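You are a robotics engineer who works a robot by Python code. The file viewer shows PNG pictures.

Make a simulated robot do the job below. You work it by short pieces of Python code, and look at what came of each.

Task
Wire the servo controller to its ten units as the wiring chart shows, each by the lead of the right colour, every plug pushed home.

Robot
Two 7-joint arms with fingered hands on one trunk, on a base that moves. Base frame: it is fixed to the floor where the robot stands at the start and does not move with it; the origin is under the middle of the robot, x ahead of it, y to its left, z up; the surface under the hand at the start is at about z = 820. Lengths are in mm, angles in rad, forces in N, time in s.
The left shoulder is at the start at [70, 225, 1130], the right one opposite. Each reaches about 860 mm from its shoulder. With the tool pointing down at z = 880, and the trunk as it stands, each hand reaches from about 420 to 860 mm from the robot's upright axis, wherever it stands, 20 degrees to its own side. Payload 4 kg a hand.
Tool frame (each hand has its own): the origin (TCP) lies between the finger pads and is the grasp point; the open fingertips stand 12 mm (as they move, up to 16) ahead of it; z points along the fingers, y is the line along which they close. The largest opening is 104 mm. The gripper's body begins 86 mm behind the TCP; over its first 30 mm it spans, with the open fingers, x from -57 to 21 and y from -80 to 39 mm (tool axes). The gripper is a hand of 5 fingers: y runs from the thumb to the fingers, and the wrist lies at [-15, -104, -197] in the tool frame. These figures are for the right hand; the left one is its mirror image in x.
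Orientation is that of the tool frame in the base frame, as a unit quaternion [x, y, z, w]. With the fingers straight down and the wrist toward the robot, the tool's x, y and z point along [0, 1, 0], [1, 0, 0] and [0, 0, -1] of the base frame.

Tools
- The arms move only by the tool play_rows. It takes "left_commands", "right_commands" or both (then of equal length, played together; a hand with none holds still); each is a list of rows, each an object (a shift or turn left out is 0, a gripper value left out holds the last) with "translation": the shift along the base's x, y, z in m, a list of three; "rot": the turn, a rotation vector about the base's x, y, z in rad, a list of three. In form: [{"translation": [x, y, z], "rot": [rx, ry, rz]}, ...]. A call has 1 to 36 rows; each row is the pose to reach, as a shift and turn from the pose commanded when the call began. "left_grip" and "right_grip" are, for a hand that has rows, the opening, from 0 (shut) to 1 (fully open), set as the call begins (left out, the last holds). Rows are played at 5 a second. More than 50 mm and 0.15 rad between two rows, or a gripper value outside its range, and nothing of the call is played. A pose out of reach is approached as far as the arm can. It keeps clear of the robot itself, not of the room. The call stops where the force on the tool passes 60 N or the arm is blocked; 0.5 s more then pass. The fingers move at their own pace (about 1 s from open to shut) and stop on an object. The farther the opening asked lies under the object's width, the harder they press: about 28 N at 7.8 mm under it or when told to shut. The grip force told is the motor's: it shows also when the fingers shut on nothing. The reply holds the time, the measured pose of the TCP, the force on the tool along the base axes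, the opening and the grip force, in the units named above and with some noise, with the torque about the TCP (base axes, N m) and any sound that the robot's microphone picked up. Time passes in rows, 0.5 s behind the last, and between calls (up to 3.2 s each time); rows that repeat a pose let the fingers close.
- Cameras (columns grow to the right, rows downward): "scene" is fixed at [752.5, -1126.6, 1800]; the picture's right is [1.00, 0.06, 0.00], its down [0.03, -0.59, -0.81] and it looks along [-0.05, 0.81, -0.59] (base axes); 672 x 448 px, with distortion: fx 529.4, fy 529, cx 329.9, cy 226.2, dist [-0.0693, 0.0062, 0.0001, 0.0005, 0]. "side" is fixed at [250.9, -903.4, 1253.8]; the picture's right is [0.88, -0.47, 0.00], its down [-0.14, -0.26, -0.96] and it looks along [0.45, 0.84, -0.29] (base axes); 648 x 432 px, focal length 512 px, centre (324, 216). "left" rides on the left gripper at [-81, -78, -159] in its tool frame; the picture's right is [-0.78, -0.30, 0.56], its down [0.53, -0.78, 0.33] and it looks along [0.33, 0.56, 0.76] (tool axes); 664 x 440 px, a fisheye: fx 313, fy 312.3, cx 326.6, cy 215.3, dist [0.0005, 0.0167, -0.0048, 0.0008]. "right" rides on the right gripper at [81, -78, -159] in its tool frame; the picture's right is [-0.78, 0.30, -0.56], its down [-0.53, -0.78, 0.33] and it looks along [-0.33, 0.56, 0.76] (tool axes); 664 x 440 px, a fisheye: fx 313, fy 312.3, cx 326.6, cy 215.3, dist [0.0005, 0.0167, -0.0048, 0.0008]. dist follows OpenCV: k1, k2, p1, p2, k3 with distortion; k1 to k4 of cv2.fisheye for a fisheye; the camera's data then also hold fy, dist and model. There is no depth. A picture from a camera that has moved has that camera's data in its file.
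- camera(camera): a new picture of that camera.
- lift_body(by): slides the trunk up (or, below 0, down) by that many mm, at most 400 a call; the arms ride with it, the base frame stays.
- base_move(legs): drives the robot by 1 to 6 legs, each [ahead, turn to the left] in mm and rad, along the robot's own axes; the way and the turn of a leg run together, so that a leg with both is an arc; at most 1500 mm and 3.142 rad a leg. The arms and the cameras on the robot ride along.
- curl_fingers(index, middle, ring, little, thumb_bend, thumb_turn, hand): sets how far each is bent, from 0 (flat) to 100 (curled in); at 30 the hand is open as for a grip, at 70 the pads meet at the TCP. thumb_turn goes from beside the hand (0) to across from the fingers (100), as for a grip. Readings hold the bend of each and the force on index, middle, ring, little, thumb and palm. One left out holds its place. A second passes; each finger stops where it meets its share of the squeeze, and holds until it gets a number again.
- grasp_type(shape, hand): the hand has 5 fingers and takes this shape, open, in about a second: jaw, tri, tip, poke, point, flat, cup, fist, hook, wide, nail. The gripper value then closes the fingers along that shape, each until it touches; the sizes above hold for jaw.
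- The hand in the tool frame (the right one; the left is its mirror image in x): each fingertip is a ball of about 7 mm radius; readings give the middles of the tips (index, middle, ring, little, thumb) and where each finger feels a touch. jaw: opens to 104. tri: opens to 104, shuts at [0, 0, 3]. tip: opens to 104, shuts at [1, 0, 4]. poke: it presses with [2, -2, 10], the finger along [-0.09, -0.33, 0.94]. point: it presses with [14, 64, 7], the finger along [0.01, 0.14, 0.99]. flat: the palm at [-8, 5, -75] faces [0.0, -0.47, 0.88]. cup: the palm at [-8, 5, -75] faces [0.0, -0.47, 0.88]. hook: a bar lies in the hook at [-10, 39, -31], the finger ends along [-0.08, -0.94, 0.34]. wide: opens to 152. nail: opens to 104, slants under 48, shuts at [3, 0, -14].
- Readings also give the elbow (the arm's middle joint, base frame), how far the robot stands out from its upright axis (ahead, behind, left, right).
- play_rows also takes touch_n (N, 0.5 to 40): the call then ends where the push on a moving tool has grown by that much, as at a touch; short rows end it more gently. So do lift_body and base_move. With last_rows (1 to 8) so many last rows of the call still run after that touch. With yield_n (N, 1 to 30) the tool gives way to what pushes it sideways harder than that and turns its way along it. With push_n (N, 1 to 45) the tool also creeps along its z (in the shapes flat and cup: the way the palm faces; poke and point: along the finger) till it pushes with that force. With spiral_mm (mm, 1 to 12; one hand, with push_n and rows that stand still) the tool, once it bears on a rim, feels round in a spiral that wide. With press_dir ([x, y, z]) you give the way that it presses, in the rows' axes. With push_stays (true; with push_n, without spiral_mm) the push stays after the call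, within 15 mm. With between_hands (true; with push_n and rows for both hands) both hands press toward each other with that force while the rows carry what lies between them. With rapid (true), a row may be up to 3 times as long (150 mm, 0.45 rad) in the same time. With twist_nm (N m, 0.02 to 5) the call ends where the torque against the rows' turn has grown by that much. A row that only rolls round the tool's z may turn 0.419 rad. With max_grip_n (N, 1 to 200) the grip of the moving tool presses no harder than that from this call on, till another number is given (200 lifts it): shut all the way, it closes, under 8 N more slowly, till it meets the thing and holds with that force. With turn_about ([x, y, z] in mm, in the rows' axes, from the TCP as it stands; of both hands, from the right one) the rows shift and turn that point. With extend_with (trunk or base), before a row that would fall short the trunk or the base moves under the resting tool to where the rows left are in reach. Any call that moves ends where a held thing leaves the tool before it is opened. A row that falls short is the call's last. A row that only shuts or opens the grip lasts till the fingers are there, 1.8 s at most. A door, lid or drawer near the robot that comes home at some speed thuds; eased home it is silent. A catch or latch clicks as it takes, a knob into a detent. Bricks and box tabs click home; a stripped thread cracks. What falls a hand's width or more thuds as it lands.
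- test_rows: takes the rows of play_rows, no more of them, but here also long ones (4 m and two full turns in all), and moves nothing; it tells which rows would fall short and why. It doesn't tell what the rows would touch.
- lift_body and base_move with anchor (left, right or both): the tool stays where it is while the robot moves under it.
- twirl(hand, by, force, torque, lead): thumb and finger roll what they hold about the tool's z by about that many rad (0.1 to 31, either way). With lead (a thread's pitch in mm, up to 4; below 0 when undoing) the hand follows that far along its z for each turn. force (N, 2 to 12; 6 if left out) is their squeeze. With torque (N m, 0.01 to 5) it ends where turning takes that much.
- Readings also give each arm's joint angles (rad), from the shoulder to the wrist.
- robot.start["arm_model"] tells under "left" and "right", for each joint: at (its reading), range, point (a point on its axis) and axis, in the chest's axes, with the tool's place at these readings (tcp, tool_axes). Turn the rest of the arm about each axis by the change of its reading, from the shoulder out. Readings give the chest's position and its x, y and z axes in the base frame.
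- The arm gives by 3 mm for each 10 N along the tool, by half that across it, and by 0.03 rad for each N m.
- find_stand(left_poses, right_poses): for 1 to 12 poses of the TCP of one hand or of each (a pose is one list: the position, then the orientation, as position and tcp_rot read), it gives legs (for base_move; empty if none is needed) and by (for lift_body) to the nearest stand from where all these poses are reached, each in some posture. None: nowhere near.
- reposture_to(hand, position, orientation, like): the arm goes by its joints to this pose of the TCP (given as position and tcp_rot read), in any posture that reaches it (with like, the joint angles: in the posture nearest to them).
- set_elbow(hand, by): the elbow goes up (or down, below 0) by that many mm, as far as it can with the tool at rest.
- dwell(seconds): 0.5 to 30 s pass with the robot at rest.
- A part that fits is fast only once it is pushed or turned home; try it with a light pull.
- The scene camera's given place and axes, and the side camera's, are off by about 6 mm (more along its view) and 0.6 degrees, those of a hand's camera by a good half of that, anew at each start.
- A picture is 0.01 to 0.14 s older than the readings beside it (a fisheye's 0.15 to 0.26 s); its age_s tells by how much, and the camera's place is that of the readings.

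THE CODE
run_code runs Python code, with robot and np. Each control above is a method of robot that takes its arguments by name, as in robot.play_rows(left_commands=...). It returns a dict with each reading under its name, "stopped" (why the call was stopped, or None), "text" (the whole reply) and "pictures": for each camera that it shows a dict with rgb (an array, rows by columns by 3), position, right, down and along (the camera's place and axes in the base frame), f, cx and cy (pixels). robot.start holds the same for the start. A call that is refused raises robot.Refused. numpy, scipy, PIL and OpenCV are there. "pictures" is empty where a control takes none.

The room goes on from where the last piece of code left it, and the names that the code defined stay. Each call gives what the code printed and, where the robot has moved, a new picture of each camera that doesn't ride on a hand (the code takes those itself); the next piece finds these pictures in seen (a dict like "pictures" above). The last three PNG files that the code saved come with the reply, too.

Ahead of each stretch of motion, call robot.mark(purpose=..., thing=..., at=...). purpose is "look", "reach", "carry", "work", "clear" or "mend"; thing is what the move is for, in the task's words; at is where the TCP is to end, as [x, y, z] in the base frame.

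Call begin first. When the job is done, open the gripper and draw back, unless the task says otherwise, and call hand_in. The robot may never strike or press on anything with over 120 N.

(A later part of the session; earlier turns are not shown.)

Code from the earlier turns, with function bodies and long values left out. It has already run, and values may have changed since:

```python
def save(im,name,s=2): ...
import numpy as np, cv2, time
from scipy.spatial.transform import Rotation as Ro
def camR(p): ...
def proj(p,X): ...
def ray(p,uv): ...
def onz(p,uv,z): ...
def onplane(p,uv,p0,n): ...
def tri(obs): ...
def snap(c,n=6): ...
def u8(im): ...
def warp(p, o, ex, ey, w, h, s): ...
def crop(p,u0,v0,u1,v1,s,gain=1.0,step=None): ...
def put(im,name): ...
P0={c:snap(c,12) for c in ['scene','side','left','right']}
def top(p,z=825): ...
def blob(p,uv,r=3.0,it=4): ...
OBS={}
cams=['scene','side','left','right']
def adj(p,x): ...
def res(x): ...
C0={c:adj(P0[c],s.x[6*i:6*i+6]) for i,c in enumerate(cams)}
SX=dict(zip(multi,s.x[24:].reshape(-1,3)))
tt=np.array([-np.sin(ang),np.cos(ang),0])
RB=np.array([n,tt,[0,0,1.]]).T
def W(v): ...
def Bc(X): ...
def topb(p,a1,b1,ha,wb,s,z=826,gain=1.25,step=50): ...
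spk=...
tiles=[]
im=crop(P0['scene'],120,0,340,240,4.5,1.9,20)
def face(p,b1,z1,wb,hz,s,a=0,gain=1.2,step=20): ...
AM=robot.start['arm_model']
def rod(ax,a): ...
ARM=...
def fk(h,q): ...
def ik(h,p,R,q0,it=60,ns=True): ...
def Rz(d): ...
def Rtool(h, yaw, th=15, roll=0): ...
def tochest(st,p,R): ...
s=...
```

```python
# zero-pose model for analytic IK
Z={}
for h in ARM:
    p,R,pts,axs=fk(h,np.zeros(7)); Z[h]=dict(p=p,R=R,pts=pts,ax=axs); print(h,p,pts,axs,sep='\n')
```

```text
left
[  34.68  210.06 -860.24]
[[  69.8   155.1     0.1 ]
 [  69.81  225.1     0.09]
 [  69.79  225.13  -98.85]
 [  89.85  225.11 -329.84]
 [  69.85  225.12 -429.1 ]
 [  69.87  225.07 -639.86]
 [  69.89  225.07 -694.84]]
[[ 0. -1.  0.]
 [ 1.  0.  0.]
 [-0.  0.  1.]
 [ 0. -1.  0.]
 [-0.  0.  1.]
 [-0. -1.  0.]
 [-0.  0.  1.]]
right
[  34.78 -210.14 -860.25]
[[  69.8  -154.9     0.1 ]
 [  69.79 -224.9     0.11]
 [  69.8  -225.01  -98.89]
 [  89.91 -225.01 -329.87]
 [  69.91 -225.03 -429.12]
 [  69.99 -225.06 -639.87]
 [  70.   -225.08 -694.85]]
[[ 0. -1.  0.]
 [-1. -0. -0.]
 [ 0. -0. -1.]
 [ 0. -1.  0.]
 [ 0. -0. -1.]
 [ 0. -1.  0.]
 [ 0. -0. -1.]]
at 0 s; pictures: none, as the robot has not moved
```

```python
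SW=np.radians(np.arange(-180,180,5.))
def aik(h,p,R,branch=-1):
    sg=1 if h=='left' else -1; A=ARM[h]; S=np.array([69.8,225*sg,0.1]); W0=np.array([69.9,225*sg,-639.9])
    Rr=R@Z[h]['R'].T; w=p+Rr@(W0-Z[h]['p'])-S; d=np.linalg.norm(w)
    l1=np.hypot(20,330);l2=np.hypot(20,310); c=(d*d-l1*l1-l2*l2)/(2*l1*l2)
    if abs(c)>=1: return None
    q4=np.arccos(c)+np.arctan2(20,330)+np.arctan2(20,310)
    R4=rod(np.array([0,-1.,0]),q4); e0=np.array([20,0,-330.]); w0=e0+R4@np.array([-20,0,-310.])
    u0=w0/d; v0=e0-u0*(e0@u0); v0/=np.linalg.norm(v0); F0=np.array([u0,v0,np.cross(u0,v0)]).T
    u=w/d; dn=np.array([0,0,-1.]); dn-=u*(dn@u); dn/=np.linalg.norm(dn); out=np.cross(u,dn)*sg
    v=np.cos(SW)[:,None]*dn+np.sin(SW)[:,None]*out
    F=np.stack([np.tile(u,(len(SW),1)),v,np.cross(u,v)],-1); Rs=F@F0.T
    e=Ro.from_matrix(Rs).as_euler('YXZ'); q1=-e[:,0];q2=sg*e[:,1];q3=sg*e[:,2]
    Rw=np.transpose(Rs@R4,(0,2,1))@Rr
    e=Ro.from_matrix(Rw).as_euler('ZYZ'); q5=sg*e[:,0];q6=-e[:,1];q7=sg*e[:,2]
    if branch>0: q5=(q5+2*np.pi)%(2*np.pi)-np.pi;q6=-q6;q7=(q7+2*np.pi)%(2*np.pi)-np.pi
    Q=np.stack([q1,q2,q3,np.full(len(SW),q4),q5,q6,q7],1); el=S+Rs@e0
    m=np.minimum(Q-A['rng'][:,0],A['rng'][:,1]-Q).min(1)
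    return Q,m,el,d,w+S
def best(h,st,p,R):
    pc,Rc=tochest(st,p,R); r=aik(h,pc,Rc)
    if r is None: return -1,None
    Q,m,el,d,w=r; sg=1 if h=='left' else -1
    m=np.minimum(m,(el[:,2]+st[3]-930)/150); m=np.minimum(m,(np.hypot(el[:,0],el[:,1])-220)/150)
    m=np.minimum(m,(np.hypot(w[0],w[1])-220)/150); m=np.minimum(m,(632-d)/60)
    i=np.argmax(m); return m[i],Q[i]
import warnings; warnings.filterwarnings('ignore')
p,R=tochest((0,0,0,1300),[430,-200,828],Rtool('right',90)); m,q=best('right',(0,0,0,1300),[430,-200,828],Rtool('right',90)); print(m,q,fk('right',q)[0]-p)
PL={'purple':((-120,68),-100),'blue':((-200,197),-79),'green':((-328,327),-140),'red':((-420,426),87),'black':((-360,105),112),'yellow':((-200,-265),-86),'white':((-380,-311),-93),'brown':((-315,-238),90),'pink':((-402,-405),165),'orange':((-70,-280),33)}
SB={'1':101,'2':50.5,'3':0,'4':-50.5,'5':-101,'6':101,'7':50.5,'8':0,'9':-50.5,'10':-101,'MOTOR':524,'WIPER':441,'KNEE':358,'PANEL':275,'TENSION':193.8,'BACK':-193.8,'PEDAL':-276.3,'AIR':-359.2,'SYNCHRO':-442.2,'FOOT':-525.2}
SZ={k:(925 if k in '1 2 3 4 5'.split() else 859 if k.isdigit() else 853) for k in SB}
HD=np.arange(75,-76,-15)
def ch(m): return '#' if m>0.3 else '+' if m>0.15 else '.' if m>0 else ' '
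for a,z in [(-640,1220),(-700,1220),(-760,1220)]:
    print('stand',a,z,HD)
    for k,(xy,yw) in PL.items():
        print('%8s'%k,*['|'+''.join(ch(best(h,(a,0,hd,z),[*xy,828],Rtool(h,yw))[0]) for hd in HD)+'|' for h in ['left','right']])
    for k in SB:
        print('%8s'%k,*['|'+''.join(ch(best(h,(a,0,hd,z),[-12,SB[k],SZ[k]],Rtool(h,0))[0]) for hd in HD)+'|' for h in ['left','right']])
```

```text
0.5350020139923279 [-0.17  0.53 -0.28  1.98  0.37 -0.95  0.54] [0.03 0.11 0.06]
stand -640 1220 [ 75  60  45  30  15   0 -15 -30 -45 -60 -75]
  purple |  .#####++#| |####.      |
    blue | +####+..+#| |####       |
   green | #######++.| |####.      |
     red | +####++###| |.++        |
   black |  .+###++..| |           |
  yellow |     .####+| |#######.   |
   white |      .++.+| | ++++####. |
   brown |       ####| |.. ...+####|
    pink |       ####| |.+.++##### |
  orange |         +#| |########.  |
       1 |    .+..+##| |#+..+      |
       2 |     +..+##| |#+...      |
       3 |     +...+#| |#+...+     |
       4 |      ...+#| |##+..+     |
       5 |      +..+#| |##+..+.    |
       6 |    .+..+##| |#+..+      |
       7 |     +...##| |#+..+      |
       8 |     +...+#| |#+...+     |
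       9 |      +..+#| |##...+     |
      10 |      +..+#| |##+..+.    |
   MOTOR |    #######| |           |
   WIPER |    #######| |           |
    KNEE |    #######| |#          |
   PANEL |    #######| |++.        |
 TENSION |    ##++###| |#+..       |
    BACK |       ..+#| |###++##    |
   PEDAL |        .++| |#######    |
     AIR |          #| |#######    |
 SYNCHRO |           | |#######    |
    FOOT |           | |#######    |
stand -700 1220 [ 75  60  45  30  15   0 -15 -30 -45 -60 -75]
  purple |   +#######| |###.       |
    blue | .#####+++#| |###        |
   green | +#######++| |####       |
     red | .+########| |.++        |
   black |   +#####++| |  ..###+.  |
  yellow |     .#####| |######.    |
   white |      +#++.| |###+####+  |
   brown |       ####| |+ ...+####.|
    pink |       ####| |...+#####  |
  orange |          #| |#######+   |
       1 |     #+++##| |#+++       |
       2 |     .+++##| |#++.+      |
       3 |      +.+##| |##+.+      |
       4 |      +.++#| |##+++.     |
       5 |       +++#| |##+++#     |
       6 |     .+++##| |#+++       |
       7 |      +++##| |##++       |
       8 |      #++##| |##++#      |
       9 |       ++##| |##+++      |
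      10 |       +++#| |##+++.     |
   MOTOR |     ######| |           |
   WIPER |     ######| |           |
    KNEE |     ######| |+          |
   PANEL |     ######| |##         |
 TENSION |     ##+###| |#++        |
    BACK |        ++#| |###+##     |
   PEDAL |         ##| |######     |
     AIR |          .| |######     |
 SYNCHRO |           | |######     |
    FOOT |           | |######     |
stand -760 1220 [ 75  60  45  30  15   0 -15 -30 -45 -60 -75]
  purple |    #######| |##.        |
    blue |  +########| |##.        |
   green |  #######++| |###+       |
     red |  .########| |+##.       |
   black |    #######| |  .+###+   |
  yellow |      #####| |#####.     |
   white |      +##++| |########   |
   brown |       .###| |+#+++####+ |
    pink |       ####| |..++####.  |
  orange |           | |#######    |
       1 |      #####| |##+        |
       2 |      ++###| |####       |
       3 |       ####| |####       |
       4 |       ####| |###++      |
       5 |        +##| |#####      |
       6 |      +####| |###        |
       7 |       ####| |###.       |
       8 |       ####| |####       |
       9 |       .###| |####       |
      10 |        ###| |####+      |
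   MOTOR |      .### | |           |
   WIPER |      #####| |           |
    KNEE |      #####| |           |
   PANEL |      #####| |#          |
 TENSION |      #####| |##         |
    BACK |         ##| |#####      |
   PEDAL |          #| |#####      |
     AIR |           | |#####      |
 SYNCHRO |           | |#####      |
    FOOT |           | | ###.      |
at 0 s; pictures: none, as the robot has not moved
```

```python
import itertools
def score(h,st,picks,socks,th=18):
    d={}
    for k in picks:
        xy,yw=PL[k]; d[k]=best(h,st,[*xy,828],Rtool(h,yw,th))[0]
    for k in socks: d[k]=best(h,st,[-12,SB[k],SZ[k]],Rtool(h,0,th))[0]
    return d
def search(h,picks,socks,hds,top=6):
    out=[]
    for st in itertools.product([-680,-720,-760,-800,-840],[-200,-150,-100,-50,0,50,100,150,200],hds,[1180,1240,1300]):
        d=score(h,st,picks,socks); out.append((min(d.values()),st,d))
    out.sort(key=lambda x:-x[0])
    for m,st,d in out[:top]: print(st,{k:round(v,2) for k,v in d.items()})
t=time.time()
search('right',['orange','pink','brown','red','green'],['6','10','FOOT','TENSION'],[30,45,60,75,90])
print()
search('right',['orange','pink','brown'],['6','10','FOOT'],[15,30,45,60,75,90])
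print()
search('left',['purple','blue','white','yellow','green','black'],['8','5','1','MOTOR','PEDAL'],[-30,-45,-60,-75,-90])
print(time.time()-t)
```

```text
(-680, 100, 30, 1300) {'orange': np.float64(0.72), 'pink': np.float64(0.27), 'brown': np.float64(0.37), 'red': np.float64(0.28), 'green': np.float64(0.7), '6': np.float64(0.29), '10': np.float64(0.41), 'FOOT': np.float64(0.31), 'TENSION': np.float64(0.27)}
(-720, 50, 45, 1300) {'orange': np.float64(0.64), 'pink': np.float64(0.22), 'brown': np.float64(0.26), 'red': np.float64(0.37), 'green': np.float64(0.92), '6': np.float64(0.35), '10': np.float64(0.46), 'FOOT': np.float64(0.26), 'TENSION': np.float64(0.28)}
(-720, 100, 30, 1240) {'orange': np.float64(0.71), 'pink': np.float64(0.25), 'brown': np.float64(0.39), 'red': np.float64(0.29), 'green': np.float64(0.75), '6': np.float64(0.27), '10': np.float64(0.33), 'FOOT': np.float64(0.21), 'TENSION': np.float64(0.24)}
(-720, -100, 75, 1300) {'orange': np.float64(0.49), 'pink': np.float64(0.19), 'brown': np.float64(0.33), 'red': np.float64(0.41), 'green': np.float64(0.99), '6': np.float64(0.49), '10': np.float64(0.57), 'FOOT': np.float64(0.69), 'TENSION': np.float64(0.27)}
(-680, -50, 60, 1300) {'orange': np.float64(0.51), 'pink': np.float64(0.19), 'brown': np.float64(0.18), 'red': np.float64(0.38), 'green': np.float64(1.0), '6': np.float64(0.32), '10': np.float64(0.37), 'FOOT': np.float64(0.72), 'TENSION': np.float64(0.34)}
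(-720, 100, 30, 1180) {'orange': np.float64(0.57), 'pink': np.float64(0.24), 'brown': np.float64(0.33), 'red': np.float64(0.26), 'green': np.float64(0.8), '6': np.float64(0.18), '10': np.float64(0.28), 'FOOT': np.float64(0.5), 'TENSION': np.float64(0.21)}

(-720, 50, 30, 1300) {'orange': np.float64(0.86), 'pink': np.float64(0.3), 'brown': np.float64(0.41), '6': np.float64(0.29), '10': np.float64(0.45), 'FOOT': np.float64(0.29)}
(-680, 50, 30, 1300) {'orange': np.float64(0.75), 'pink': np.float64(0.27), 'brown': np.float64(0.32), '6': np.float64(0.27), '10': np.float64(0.39), 'FOOT': np.float64(0.78)}
(-680, 100, 30, 1300) {'orange': np.float64(0.72), 'pink': np.float64(0.27), 'brown': np.float64(0.37), '6': np.float64(0.29), '10': np.float64(0.41), 'FOOT': np.float64(0.31)}
(-680, 0, 30, 1300) {'orange': np.float64(0.74), 'pink': np.float64(0.27), 'brown': np.float64(0.3), '6': np.float64(0.27), '10': np.float64(0.35), 'FOOT': np.float64(0.9)}
(-760, 50, 30, 1180) {'orange': np.float64(0.77), 'pink': np.float64(0.31), 'brown': np.float64(0.26), '6': np.float64(0.3), '10': np.float64(0.32), 'FOOT': np.float64(0.43)}
(-760, -150, 75, 1300) {'orange': np.float64(0.59), 'pink': np.float64(0.25), 'brown': np.float64(0.31), '6': np.float64(0.29), '10': np.float64(0.62), 'FOOT': np.float64(0.78)}

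(-680, -50, -60, 1300) {'purple': np.float64(0.44), 'blue': np.float64(0.27), 'white': np.float64(0.33), 'yellow': np.float64(0.51), 'green': np.float64(0.28), 'black': np.float64(0.32), '8': np.float64(0.37), '5': np.float64(0.3), '1': np.float64(0.5), 'MOTOR': np.float64(0.31), 'PEDAL': np.float64(0.34)}
(-720, 50, -75, 1240) {'purple': np.float64(0.5), 'blue': np.float64(0.41), 'white': np.float64(0.21), 'yellow': np.float64(0.49), 'green': np.float64(0.22), 'black': np.float64(0.3), '8': np.float64(0.54), '5': np.float64(0.46), '1': np.float64(0.68), 'MOTOR': np.float64(0.57), 'PEDAL': np.float64(0.3)}
(-680, 0, -75, 1300) {'purple': np.float64(0.41), 'blue': np.float64(0.52), 'white': np.float64(0.36), 'yellow': np.float64(0.48), 'green': np.float64(0.26), 'black': np.float64(0.21), '8': np.float64(0.49), '5': np.float64(0.44), '1': np.float64(0.62), 'MOTOR': np.float64(0.24), 'PEDAL': np.float64(0.42)}
(-720, -50, -60, 1240) {'purple': np.float64(0.44), 'blue': np.float64(0.51), 'white': np.float64(0.19), 'yellow': np.float64(0.41), 'green': np.float64(0.25), 'black': np.float64(0.38), '8': np.float64(0.44), '5': np.float64(0.35), '1': np.float64(0.58), 'MOTOR': np.float64(0.28), 'PEDAL': np.float64(0.35)}
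(-680, -50, -45, 1240) {'purple': np.float64(0.45), 'blue': np.float64(0.35), 'white': np.float64(0.21), 'yellow': np.float64(0.51), 'green': np.float64(0.28), 'black': np.float64(0.32), '8': np.float64(0.21), '5': np.float64(0.18), '1': np.float64(0.31), 'MOTOR': np.float64(0.68), 'PEDAL': np.float64(0.21)}
(-720, -100, -45, 1180) {'purple': np.float64(0.42), 'blue': np.float64(0.41), 'white': np.float64(0.17), 'yellow': np.float64(0.35), 'green': np.float64(0.3), 'black': np.float64(0.33), '8': np.float64(0.25), '5': np.float64(0.22), '1': np.float64(0.44), 'MOTOR': np.float64(0.41), 'PEDAL': np.float64(0.22)}
28.275450706481934
at 0 s; pictures: none, as the robot has not moved
```

```python
for st in [(-710,35,-63,1280),(-710,35,-70,1270),(-710,35,-75,1270)]:
    print(st,{k:round(float(v),2) for k,v in score('left',st,['purple','blue','white','yellow','green','black'],['8','WIPER','5','1','MOTOR','PEDAL']).items()})
for st in [(-710,35,45,1280),(-710,35,52,1280)]:
    print(st,{k:round(float(v),2) for k,v in score('right',st,['orange','pink','brown','red','green','black'],['6','10','3','FOOT','TENSION']).items()})
r=robot.camera(camera='left'); print(r.keys(), r['text'])
from scipy.interpolate import PchipInterpolator
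S=robot.start
def pose(h,s=None):
    s=s or S
    return Bc(s[h+'_position']),RB.T@Ro.from_quat(s[h+'_tcp_rot']).as_matrix()
def params(h,R,near=0):
    # yaw, th, roll with R=Rtool(h,yaw,th,roll)
    sg=1 if h=='right' else -1
    M=R@Rtool(h,0,0).T
    e=Ro.from_matrix(M).as_euler('ZXY',degrees=True)
    yaw=e[0]+360*np.round((near-e[0])/360)
    return np.array([yaw,-e[2],e[1]])
print(params('left',Rtool('left',-100,15,4)),params('right',Rtool('right',200,15,4),180),params('left',pose('left')[1]))
def mkrows(h,wps,near=0,vmax=45,wmax=0.135,start=None,minrows=2,hold=0):
    p0,R0=start or pose(h); w0=np.r_[p0,params(h,R0,near)]
    Wp=np.array([w0]+[np.r_[w,np.zeros(6-len(w))] for w in wps],float)
    seg=np.maximum(np.linalg.norm(np.diff(Wp[:,:3],axis=0),axis=1)/vmax,np.radians(np.linalg.norm(np.diff(Wp[:,3:],axis=0),axis=1))/wmax)+0.3
    u=np.r_[0,np.cumsum(seg)]; f=PchipInterpolator(u,Wp)
    uu=np.linspace(0,u[-1],600); D=f(uu)
    c=np.r_[0,np.cumsum(np.maximum(np.linalg.norm(np.diff(D[:,:3],axis=0),axis=1)/vmax,np.radians(np.linalg.norm(np.diff(D[:,3:],axis=0),axis=1))/wmax)+1e-9)]
    L=c[-1]
    for N in range(minrows,80):
        k=np.arange(N); w=np.minimum(1,np.minimum((k+1)/2.5,(N-k)/3.2))
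        if w.sum()*1.0>=L*w.max(): break
    cc=np.cumsum(w)/w.sum()*L; Pm=f(np.interp(cc,c,uu)); Pm[-1]=Wp[-1]
    rows=[]
    for w in list(Pm)+[Pm[-1]]*hold:
        R=Rtool(h,*w[3:])
        rows.append(dict(translation=(RB@(w[:3]-p0)/1000).tolist(),rot=(RB@Ro.from_matrix(R@R0.T).as_rotvec()).tolist()))
    return rows,Pm
def show(h,s=None):
    s=s or S; p,R=pose(h,s)
    print(h,'t',s['clock'],'p',p,'ypr',params(h,R),'F',np.array(s[h+'_wrist_force'])@RB,'T',np.array(s[h+'_ft_torque'])@RB,'open',s[h+'_opening'],'grip',s[h+'_grip_force'],'stopped',s['stopped'])
    print('   q',s[h+'_joint angles'],'elbow',Bc(s[h+'_elbow']),'ff',s[h+'_finger forces'],'chest',Bc(s['chest position']))
```

```text
(-710, 35, -63, 1280) {'purple': 0.5, 'blue': 0.36, 'white': 0.3, 'yellow': 0.58, 'green': 0.32, 'black': 0.3, '8': 0.4, 'WIPER': 0.64, '5': 0.33, '1': 0.48, 'MOTOR': 0.71, 'PEDAL': -1.0}
(-710, 35, -70, 1270) {'purple': 0.46, 'blue': 0.25, 'white': 0.24, 'yellow': 0.55, 'green': 0.26, 'black': 0.32, '8': 0.47, 'WIPER': 0.59, '5': 0.38, '1': 0.6, 'MOTOR': 0.65, 'PEDAL': 0.16}
(-710, 35, -75, 1270) {'purple': 0.46, 'blue': 0.12, 'white': 0.25, 'yellow': 0.51, 'green': 0.24, 'black': 0.27, '8': 0.53, 'WIPER': 0.59, '5': 0.47, '1': 0.66, 'MOTOR': 0.53, 'PEDAL': 0.39}
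(-710, 35, 45, 1280) {'orange': 0.59, 'pink': 0.18, 'brown': 0.22, 'red': 0.36, 'green': 0.9, 'black': 0.18, '6': 0.32, '10': 0.35, '3': 0.3, 'FOOT': 0.66, 'TENSION': 0.32}
(-710, 35, 52, 1280) {'orange': 0.58, 'pink': 0.16, 'brown': 0.14, 'red': 0.31, 'green': 1.0, 'black': 0.15, '6': 0.33, '10': 0.41, '3': 0.36, 'FOOT': 0.53, 'TENSION': 0.34}
dict_keys(['stopped', 'text', 'taken', 'pictures']) taken
[-100.   15.    4.] [200.  15.   4.] [-112.99   -0.      0.  ]
at 0 s; pictures: none, as the robot has not moved
```

```python
robot.mark(purpose='reach',thing='purple lead',at=W([-138,72,830]).tolist())
S=robot.base_move(legs=[[0,-0.35],[199,-0.35]]); print(S['text'])
S=robot.lift_body(by=150,anchor='left'); 
S=robot.grasp_type(shape='tip',hand='left'); print(S['text'])
show('left');show('right')
```

```text
clock: 3.3
left_position: [685.3, -339.7, 1231.5]
left_tcp_rot: [0.907, 0.421, 0.0, 0.0]
left_wrist_force: [0.3, 0.4, 0.1]
left_ft_torque: [0.01, 0.0, -0.03]
left_opening: 103.9
left_grip_force: 0.0
left_shape: jaw
left_bend: [30.0, 30.0, 30.0, 30.0, 30.0, 97.0]
left_finger forces: [0.1, 0.1, 0.1, 0.1, 0.0, 0.0]
left_fingertips: [[-6.1, 58.1, 2.4], [11.3, 58.5, 3.4], [27.6, 59.7, -0.2], [42.1, 57.2, -19.1], [-0.2, -58.5, 2.2]]
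left_joint angles: [1.798, 0.49, -0.894, 1.578, 1.168, -2.011, 0.869]
left_elbow: [683.1, -53.4, 1207.0]
right_position: [363.3, -690.1, 1242.4]
right_tcp_rot: [0.907, 0.421, 0.0, 0.0]
right_wrist_force: [0.4, 0.0, 0.3]
right_ft_torque: [-0.01, -0.01, 0.0]
right_opening: 103.5
right_grip_force: 0.0
right_shape: jaw
right_bend: [30.0, 30.0, 30.0, 30.0, 30.0, 97.0]
right_finger forces: [0.1, 0.0, 0.1, 0.0, 0.0, 0.0]
right_fingertips: [[6.8, 58.8, 3.1], [-11.5, 59.4, 4.1], [-27.6, 58.9, 0.1], [-42.6, 57.2, -18.2], [0.5, -59.1, 2.0]]
right_joint angles: [1.777, 0.874, -0.794, 1.564, -1.876, 1.983, -2.625]
right_elbow: [92.6, -642.7, 1188.6]
trunk travel left (down, up): [-625.0, 315.0]
robot x, y, heading: [175.9, -104.8, -0.7]
stands out: [620.0, 270.0, 447.0, 548.0]
chest position: [174.0, -100.2, 1130.6]
chest axes: [[0.7649, -0.6442, 0.0006], [0.6442, 0.7649, -0.0004], [-0.0002, 0.0007, 1.0]]
clock: 6.9
left_position: [686.3, -341.2, 1231.4]
left_tcp_rot: [0.907, 0.421, 0.0, 0.0]
left_wrist_force: [-0.4, -0.6, 0.1]
left_ft_torque: [0.0, -0.03, 0.01]
left_opening: 97.8
left_grip_force: 0.1
left_shape: tip
left_bend: [31.0, 90.0, 92.0, 92.0, 30.0, 97.0]
left_finger forces: [0.0, 0.0, 0.0, 0.0, 0.0, 0.0]
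left_fingertips: [[0.5, 56.9, 2.7], [8.9, -4.0, -42.5], [24.7, -8.0, -50.0], [37.1, -9.4, -57.0], [-0.2, -58.5, 2.2]]
left_joint angles: [1.48, 0.637, -0.965, 1.904, 1.051, -1.838, 1.014]
left_elbow: [703.2, -10.8, 1265.7]
right_position: [362.7, -691.2, 1392.6]
right_tcp_rot: [0.907, 0.421, 0.0, 0.0]
right_wrist_force: [0.4, 0.0, -0.3]
right_ft_torque: [-0.01, -0.04, 0.02]
right_opening: 103.5
right_grip_force: 0.0
right_shape: jaw
right_bend: [30.0, 30.0, 30.0, 30.0, 30.0, 97.0]
right_finger forces: [0.0, 0.0, 0.0, 0.0, 0.0, 0.1]
right_fingertips: [[6.8, 58.8, 3.1], [-11.5, 59.4, 4.1], [-27.6, 58.9, 0.1], [-42.6, 57.2, -18.2], [0.5, -59.1, 2.0]]
right_joint angles: [1.778, 0.874, -0.794, 1.562, -1.876, 1.984, -2.627]
right_elbow: [90.2, -645.1, 1339.6]
trunk travel left (down, up): [-775.0, 165.0]
robot x, y, heading: [175.9, -104.9, -0.7]
stands out: [612.0, 270.0, 485.0, 548.0]
chest position: [174.8, -100.4, 1279.7]
chest axes: [[0.7647, -0.6444, -0.0001], [0.6444, 0.7647, 0.0001], [0.0, -0.0001, 1.0]]
left t 6.9 p [-330.68 -389.06 1231.4 ] ypr [-153.19   -0.      0.  ] F [-0.6 -0.4  0.1] T [-0.01 -0.03  0.01] open 97.8 grip 0.1 stopped None
   q [1.48, 0.637, -0.965, 1.904, 1.051, -1.838, 1.014] elbow [-186.08  -91.5  1265.7 ] ff [0.0, 0.0, 0.0, 0.0, 0.0, 0.0] chest [-707.5   32.4 1279.7]
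right t 6.9 p [-765.29 -584.86 1392.6 ] ypr [26.81 -0.    0.  ] F [ 0.37 -0.16 -0.3 ] T [-0.02 -0.03  0.02] open 103.5 grip 0.0 stopped None
   q [1.778, 0.874, -0.794, 1.562, -1.876, 1.984, -2.627] elbow [-998.13 -435.99 1339.6 ] ff [0.0, 0.0, 0.0, 0.0, 0.0, 0.1] chest [-707.5   32.4 1279.7]
at 7 s; pictures: scene, side
```

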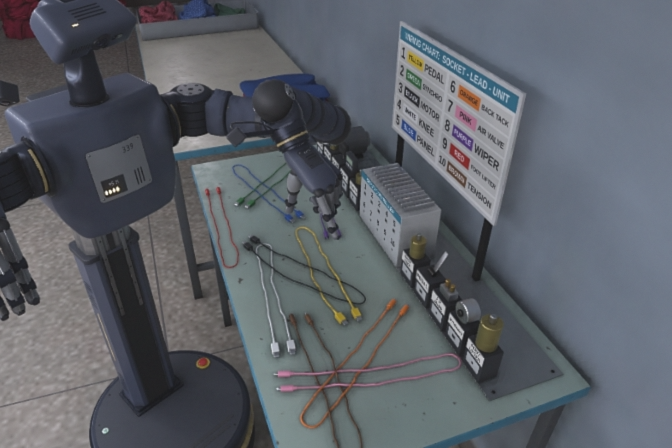

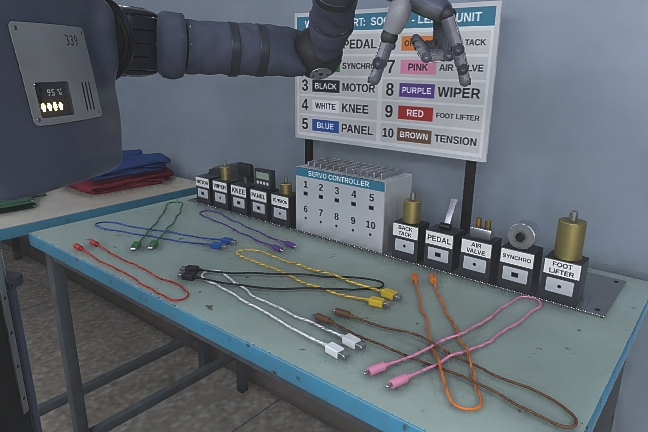

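```python
P1={c:snap(c,4) for c in ['side','scene','left','right']}
def camoff(h,p,s):
    R=Ro.from_quat(s[h+'_tcp_rot']).as_matrix()
    return R.T@(p['position']-np.array(s[h+'_position'])), camR(p)@R
print(camoff('left',P0['left'],robot.start)[0],camoff('left',P1['left'],S)[0]);print(camoff('right',P0['right'],robot.start)[0],camoff('right',P1['right'],S)[0])
print(np.round(camoff('left',P0['left'],robot.start)[1],4).tolist(),np.round(camoff('left',P1['left'],S)[1],4).tolist())
# mount corrections in camera frame
def mount(p,x):
    q=dict(p);Rc=camR(p).T; q['position']=p['position']+Rc@x[:3]; R2=Rc@Ro.from_rotvec(x[3:6]).as_matrix()
    q['right'],q['down'],q['along']=R2.T; return q
MX={}
for i,c in enumerate(cams):
    Rc=camR(P0[c]); MX[c]=np.r_[Rc@s.x[6*i:6*i+3],Rc@s.x[6*i+3:6*i+6]]
def cal(c,p): return mount(p,MX[c])
def marks(im,p,pts,u0,v0,sc,col=(255,0,0),r=3):
    for X in pts:
        uv=proj(p,X); cv2.circle(im,(int(round((uv[0]-u0)*sc*16)),int(round((uv[1]-v0)*sc*16))),int(r*16),col,1,cv2.LINE_AA,4)
    return im
def tips(h,s=None):
    s=s or S; R=Ro.from_quat(s[h+'_tcp_rot']).as_matrix(); return np.array(s[h+'_fingertips'])@R.T+s[h+'_position']
put(marks(crop(P1['side'],350,0,490,100,8,1.5),cal('side',P1['side']),tips('left'),350,0,8,r=6),'a.png')
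put(marks(crop(P1['left'],0,0,664,440,2,1.2),cal('left',P1['left']),list(SX.values())+list(tips('left')),0,0,2),'b.png')
put(marks(crop(P1['right'],0,0,664,440,2,1.2),cal('right',P1['right']),list(SX.values())+list(tips('right')),0,0,2),'c.png')
```

```text
[ -80.4  -78.2 -158.8] [ -80.85  -78.31 -158.8 ]
[  80.   -78.7 -156.6] [  80.48  -77.05 -157.8 ]
[[-0.7768, -0.296, 0.5559], [0.5339, -0.7776, 0.3319], [0.334, 0.5547, 0.7621]] [[-0.777, -0.2946, 0.5562], [0.5331, -0.7777, 0.3328], [0.3344, 0.5552, 0.7615]]
Traceback (most recent call last):
  File "code15", line 14, in <module>
    Rc=camR(P0[c]); MX[c]=np.r_[Rc@s.x[6*i:6*i+3],Rc@s.x[6*i+3:6*i+6]]
                                   ^^^
AttributeError: 'int' object has no attribute 'x'
at 9 s; pictures: none, as the robot has not moved
```

```python
for c in cams:
    Rc=camR(P0[c]); MX[c]=np.r_[Rc@(C0[c]['position']-P0[c]['position']),Ro.from_matrix(Rc@camR(C0[c]).T).as_rotvec()]
def cal(c,p): return mount(p,MX[c])
def marks(im,p,pts,u0,v0,sc,col=(255,0,0),r=3):
    for X in pts:
        uv=proj(p,X)
        if np.abs(uv).max()<3000: cv2.circle(im,(int(round((uv[0]-u0)*sc*16)),int(round((uv[1]-v0)*sc*16))),int(r*16),col,1,cv2.LINE_AA,4)
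    return im
def tips(h,s=None):
    s=s or S; R=Ro.from_quat(s[h+'_tcp_rot']).as_matrix(); return np.array(s[h+'_fingertips'])@R.T+s[h+'_position']
put(marks(crop(P1['side'],350,0,490,100,8,1.5),cal('side',P1['side']),tips('left'),350,0,8,r=6),'a.png')
put(marks(crop(P1['left'],0,0,664,440,2,1.2),cal('left',P1['left']),list(SX.values())+list(tips('left')),0,0,2),'b.png')
put(marks(crop(P1['right'],0,0,664,440,2,1.2),cal('right',P1['right']),list(SX.values())+list(tips('right')),0,0,2),'c.png')
```

```text
at 9 s; pictures: a.png, b.png, c.png
```

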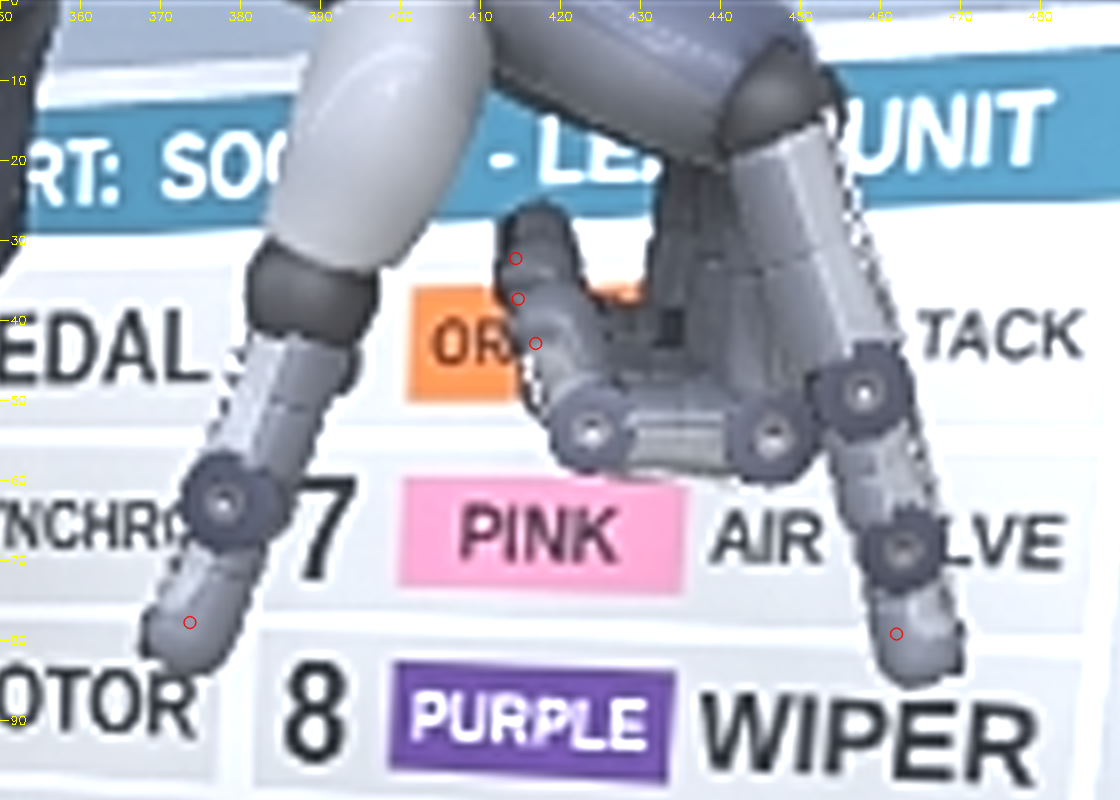

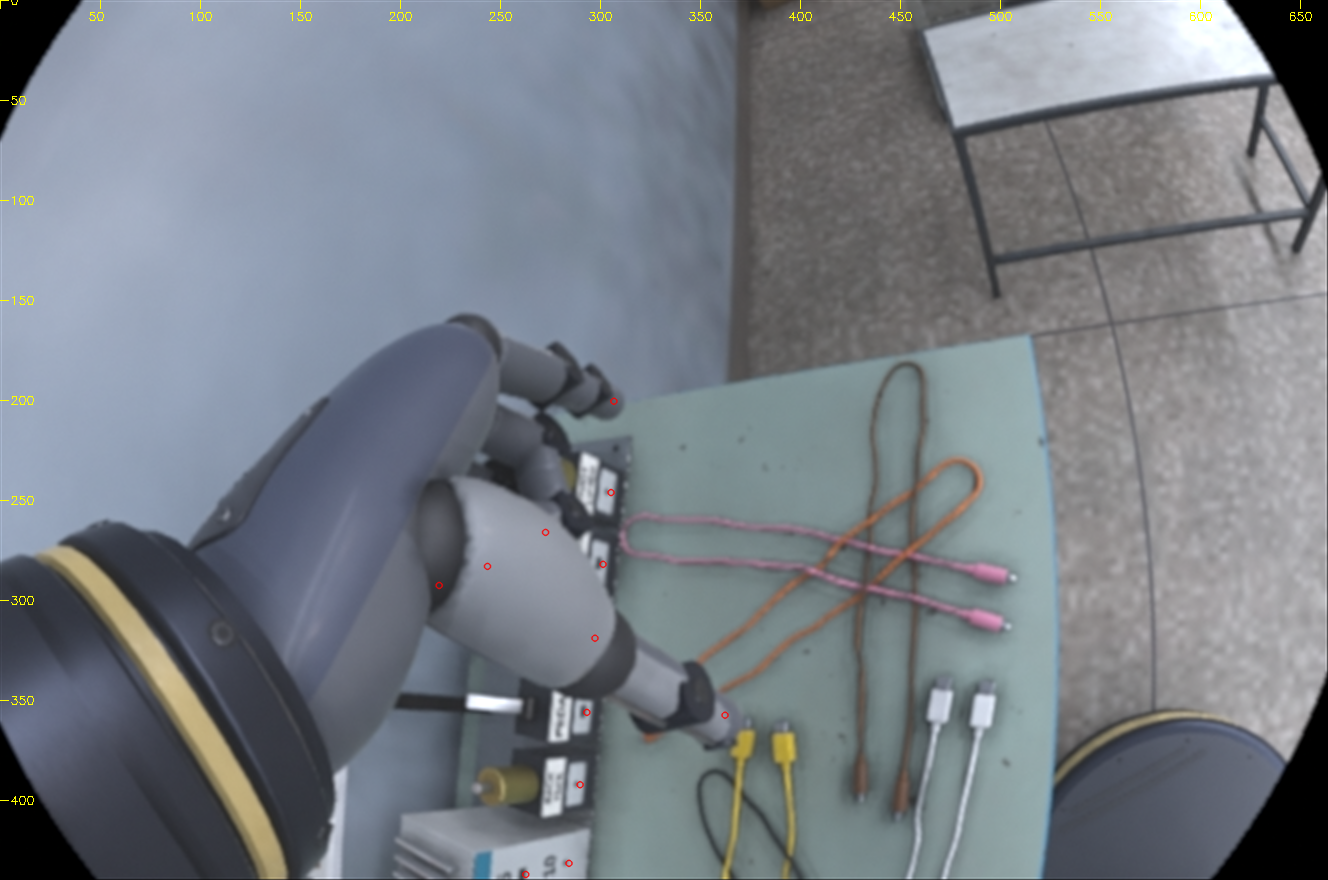

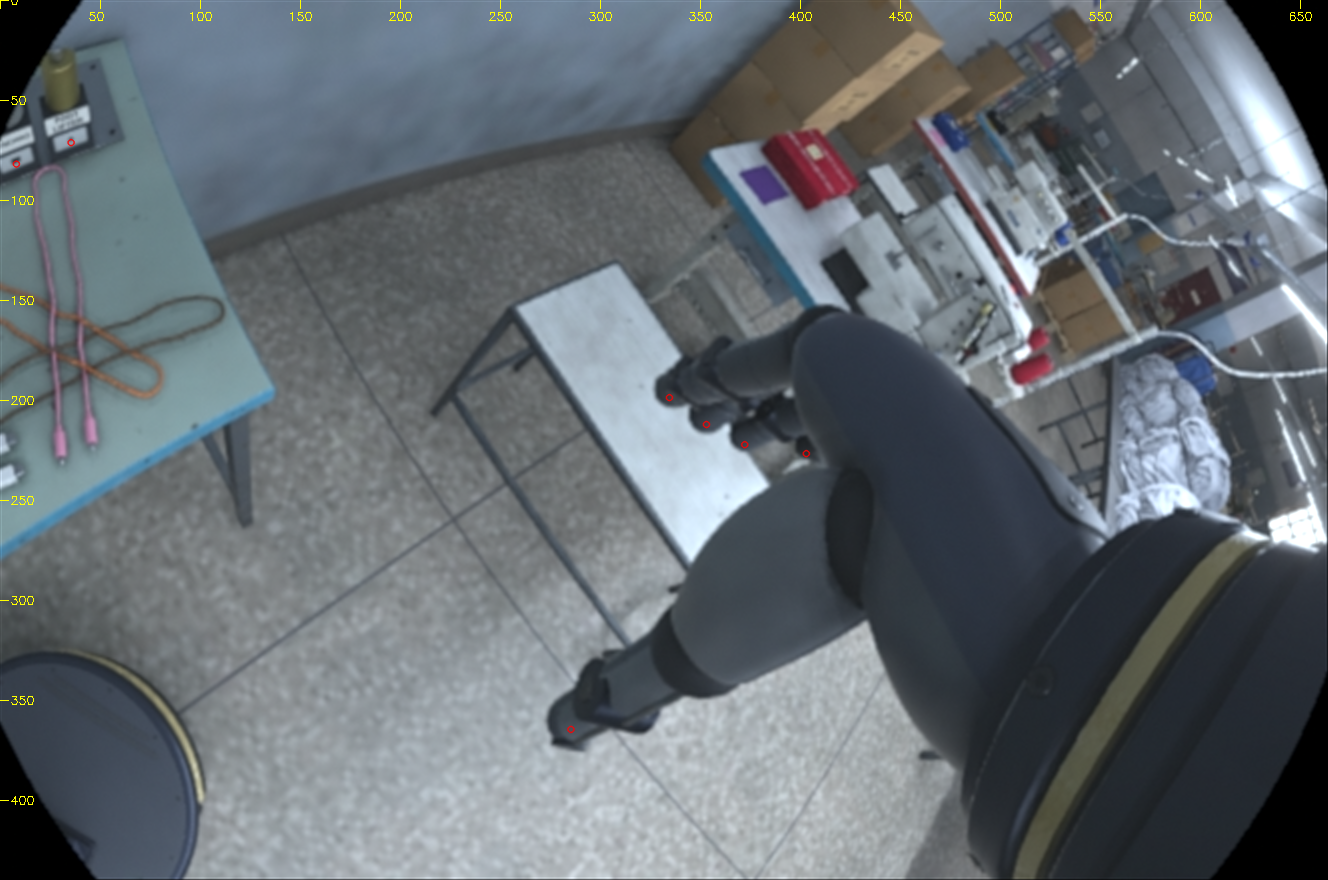

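```python
HIST=[]
YAW={'left':-153,'right':27}
def go(h,wps,grip=None,test=False,vmax=45,wmax=0.135,hold=0,minrows=2,quiet=False,start=None,**kw):
    global S
    rows,Pm=mkrows(h,wps,YAW[h],vmax,wmax,start=start,hold=hold,minrows=minrows)
    if test:
        r=robot.test_rows(**{h+'_commands':rows}); print(len(rows),r['text']); return
    a={h+'_commands':rows}
    if grip is not None: a[h+'_grip']=grip
    S=robot.play_rows(**a,**kw)
    YAW[h]=params(h,pose(h)[1],Pm[-1][3])[0]
    if h in S.get('pictures',{}): HIST.append((h,{k:v for k,v in S.items() if k!='pictures'},{k:v for k,v in S['pictures'][h].items() if k!='rgb'}))
    if not quiet: show(h)
    for l in S['text'].split('\n'):
        if not l.startswith(('left_','right_','clock','trunk travel','robot x','stands out','chest ')): print('   >>',l)
    return S
wps=[[-150,50,930,-102,20],[-138,72,875,-100,20]]
go('left',wps,test=True)
robot.mark(purpose='reach',thing='purple lead',at=W([-138,72,828]).tolist())
go('left',wps,grip=0.27)
print(S['left_fingertips'],S['pictures'].keys())
P2=snap('left',4)
put(marks(crop(P2,0,0,664,440,2,1.2),cal('left',P2),list(SX.values())+list(tips('left')),0,0,2),'a.png')
put(marks(crop(P2,270,230,430,380,7,1.2),cal('left',P2),list(tips('left')),270,230,7),'b.png')
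```

```text
17 left hand would fall short: row 7, 8, 9, 10, 11, 12, 13, 14, 15, 16, 17 (row 7: joint 4 at its end (1 is at the shoulder); short by 31.0 mm and 0.052 rad; another posture of the arm reaches the last pose; with extend_with the robot looks for a place from which the rows are in reach)
left fingertips at the last pose, as now bent (base frame): [[740.0, 172.0, 872.0], [675.0, 183.0, 915.0], [667.0, 199.0, 917.0], [663.0, 211.0, 920.0], [625.0, 145.0, 872.0]]
left t 13.3 p [-244.24 -176.87 1143.3 ] ypr [-127.55   11.57   -0.24] F [-0.06 -0.41  0.3 ] T [-0.02  0.01  0.03] open 27.0 grip 0.0 stopped None
   q [1.22, 1.609, -0.962, 2.508, 1.194, -1.405, 1.44] elbow [-176.8   211.98 1286.6 ] ff [0.0, 0.0, 0.0, 0.0, 0.0, 0.0] chest [-707.44   31.51 1276.8 ]
   >> left hand out of reach, approached as far as the arm can: row 7 (row 7: joint 4 at its end (1 is at the shoulder); short by 18.0 mm and 0.035 rad)
   >> left joints allow a turn about the tool's z of: [4.363, -1.571]
[[-1.8, 18.6, 3.4], [9.0, -4.2, -46.8], [25.0, -6.9, -55.9], [36.6, -7.8, -61.8], [0.4, -19.7, 1.7]] dict_keys([])
at 13 s; pictures: scene, side, a.png, b.png
```

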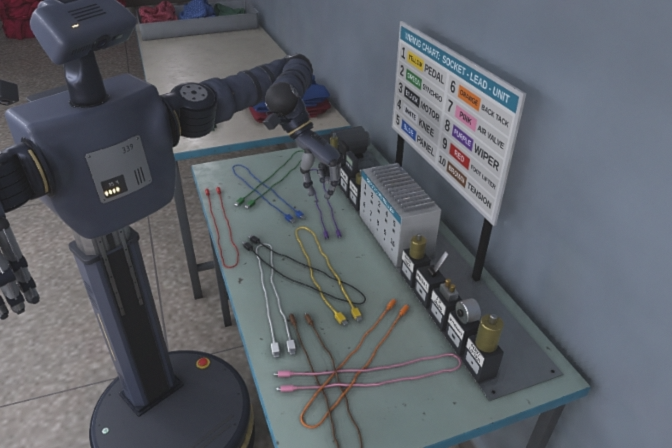

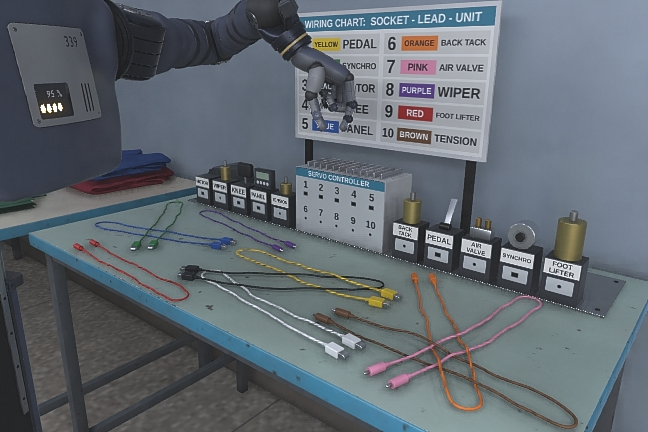

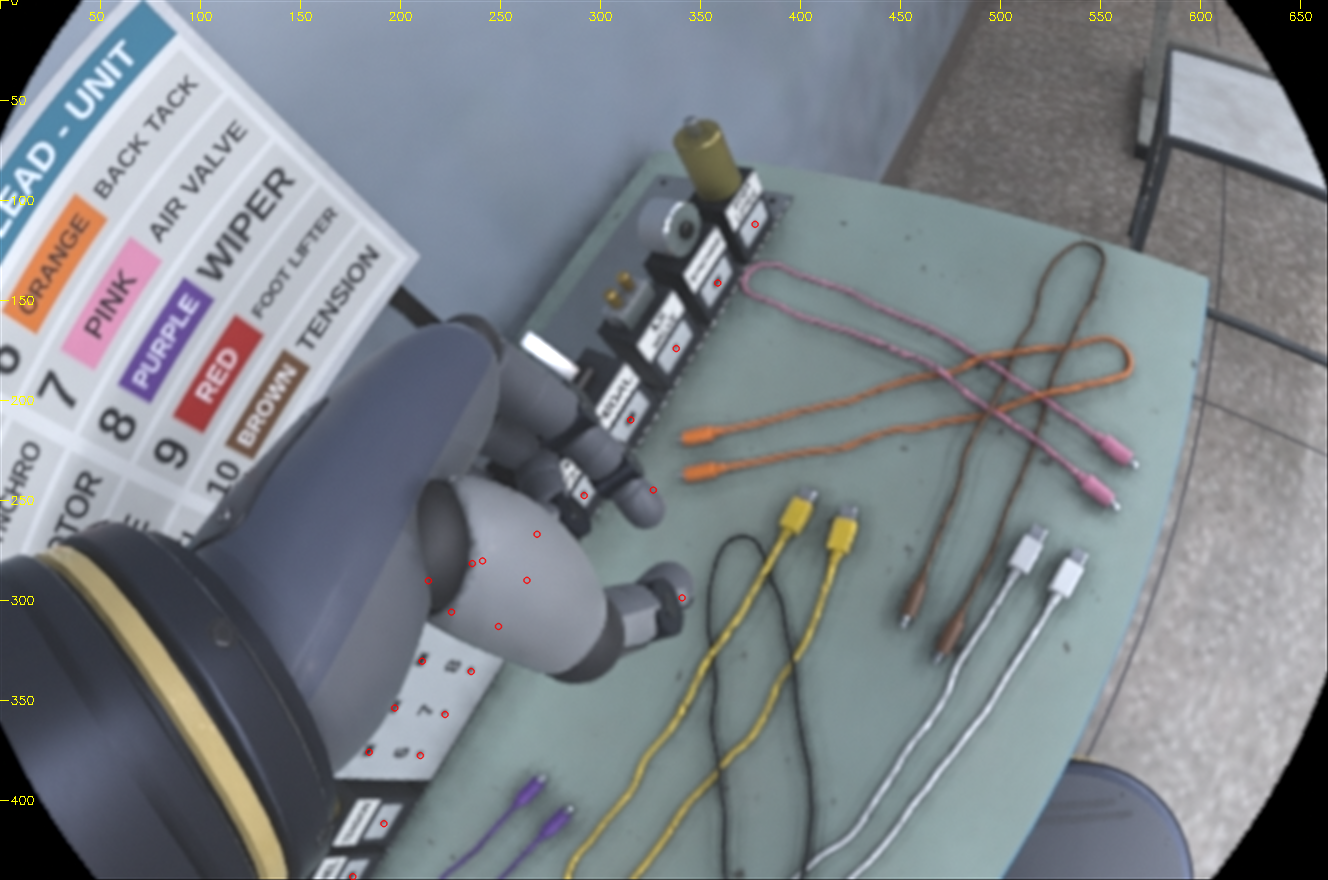

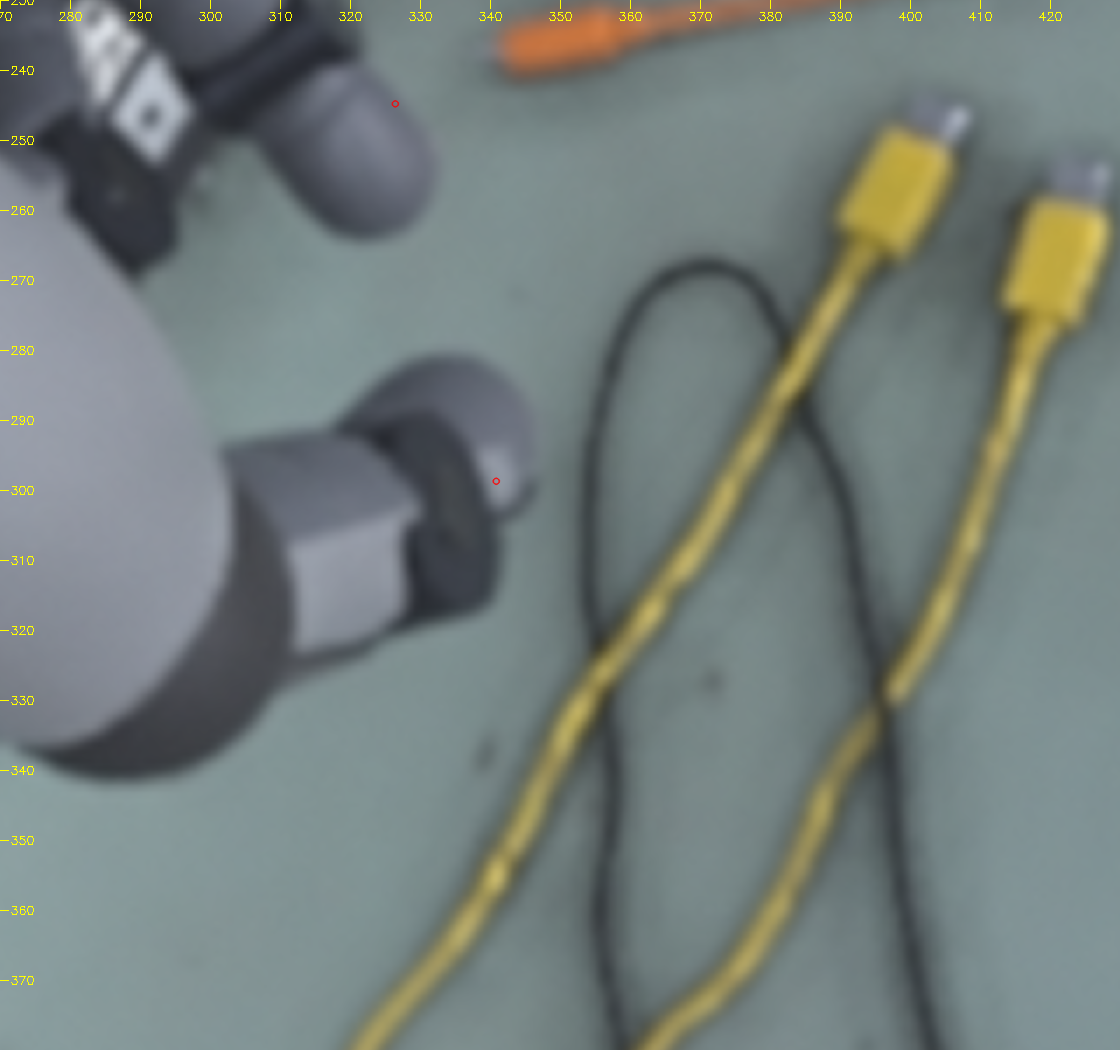

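```python
P2=snap('left',3); print(P2['age_s'])
put(marks(crop(P2,270,200,430,350,6,1.2),cal('left',P2),list(tips('left')),270,200,6),'b.png')
p=snap('side',2)
put(marks(crop(p,290,50,390,150,8,1.4),cal('side',p),list(tips('left')),290,50,8),'a.png')
wps=[[-190,-80,980,-115,17],[-148,50,900,-102,20],[-138,72,875,-100,20]]
go('left',wps,test=True)
```

```text
0.208
11 left hand would fall short: row 1, 2, 3, 4, 5, 6, 7, 8 (row 1: joint 4 at its end (1 is at the shoulder); short by 9.0 mm and 0.017 rad; another posture of the arm reaches the last pose; with extend_with the robot looks for a place from which the rows are in reach)
left fingertips at the last pose, as now bent (base frame): [[699.0, 159.0, 872.0], [671.0, 180.0, 917.0], [664.0, 197.0, 919.0], [660.0, 210.0, 921.0], [661.0, 152.0, 874.0]]
at 13 s; pictures: scene, side, b.png, a.png
```

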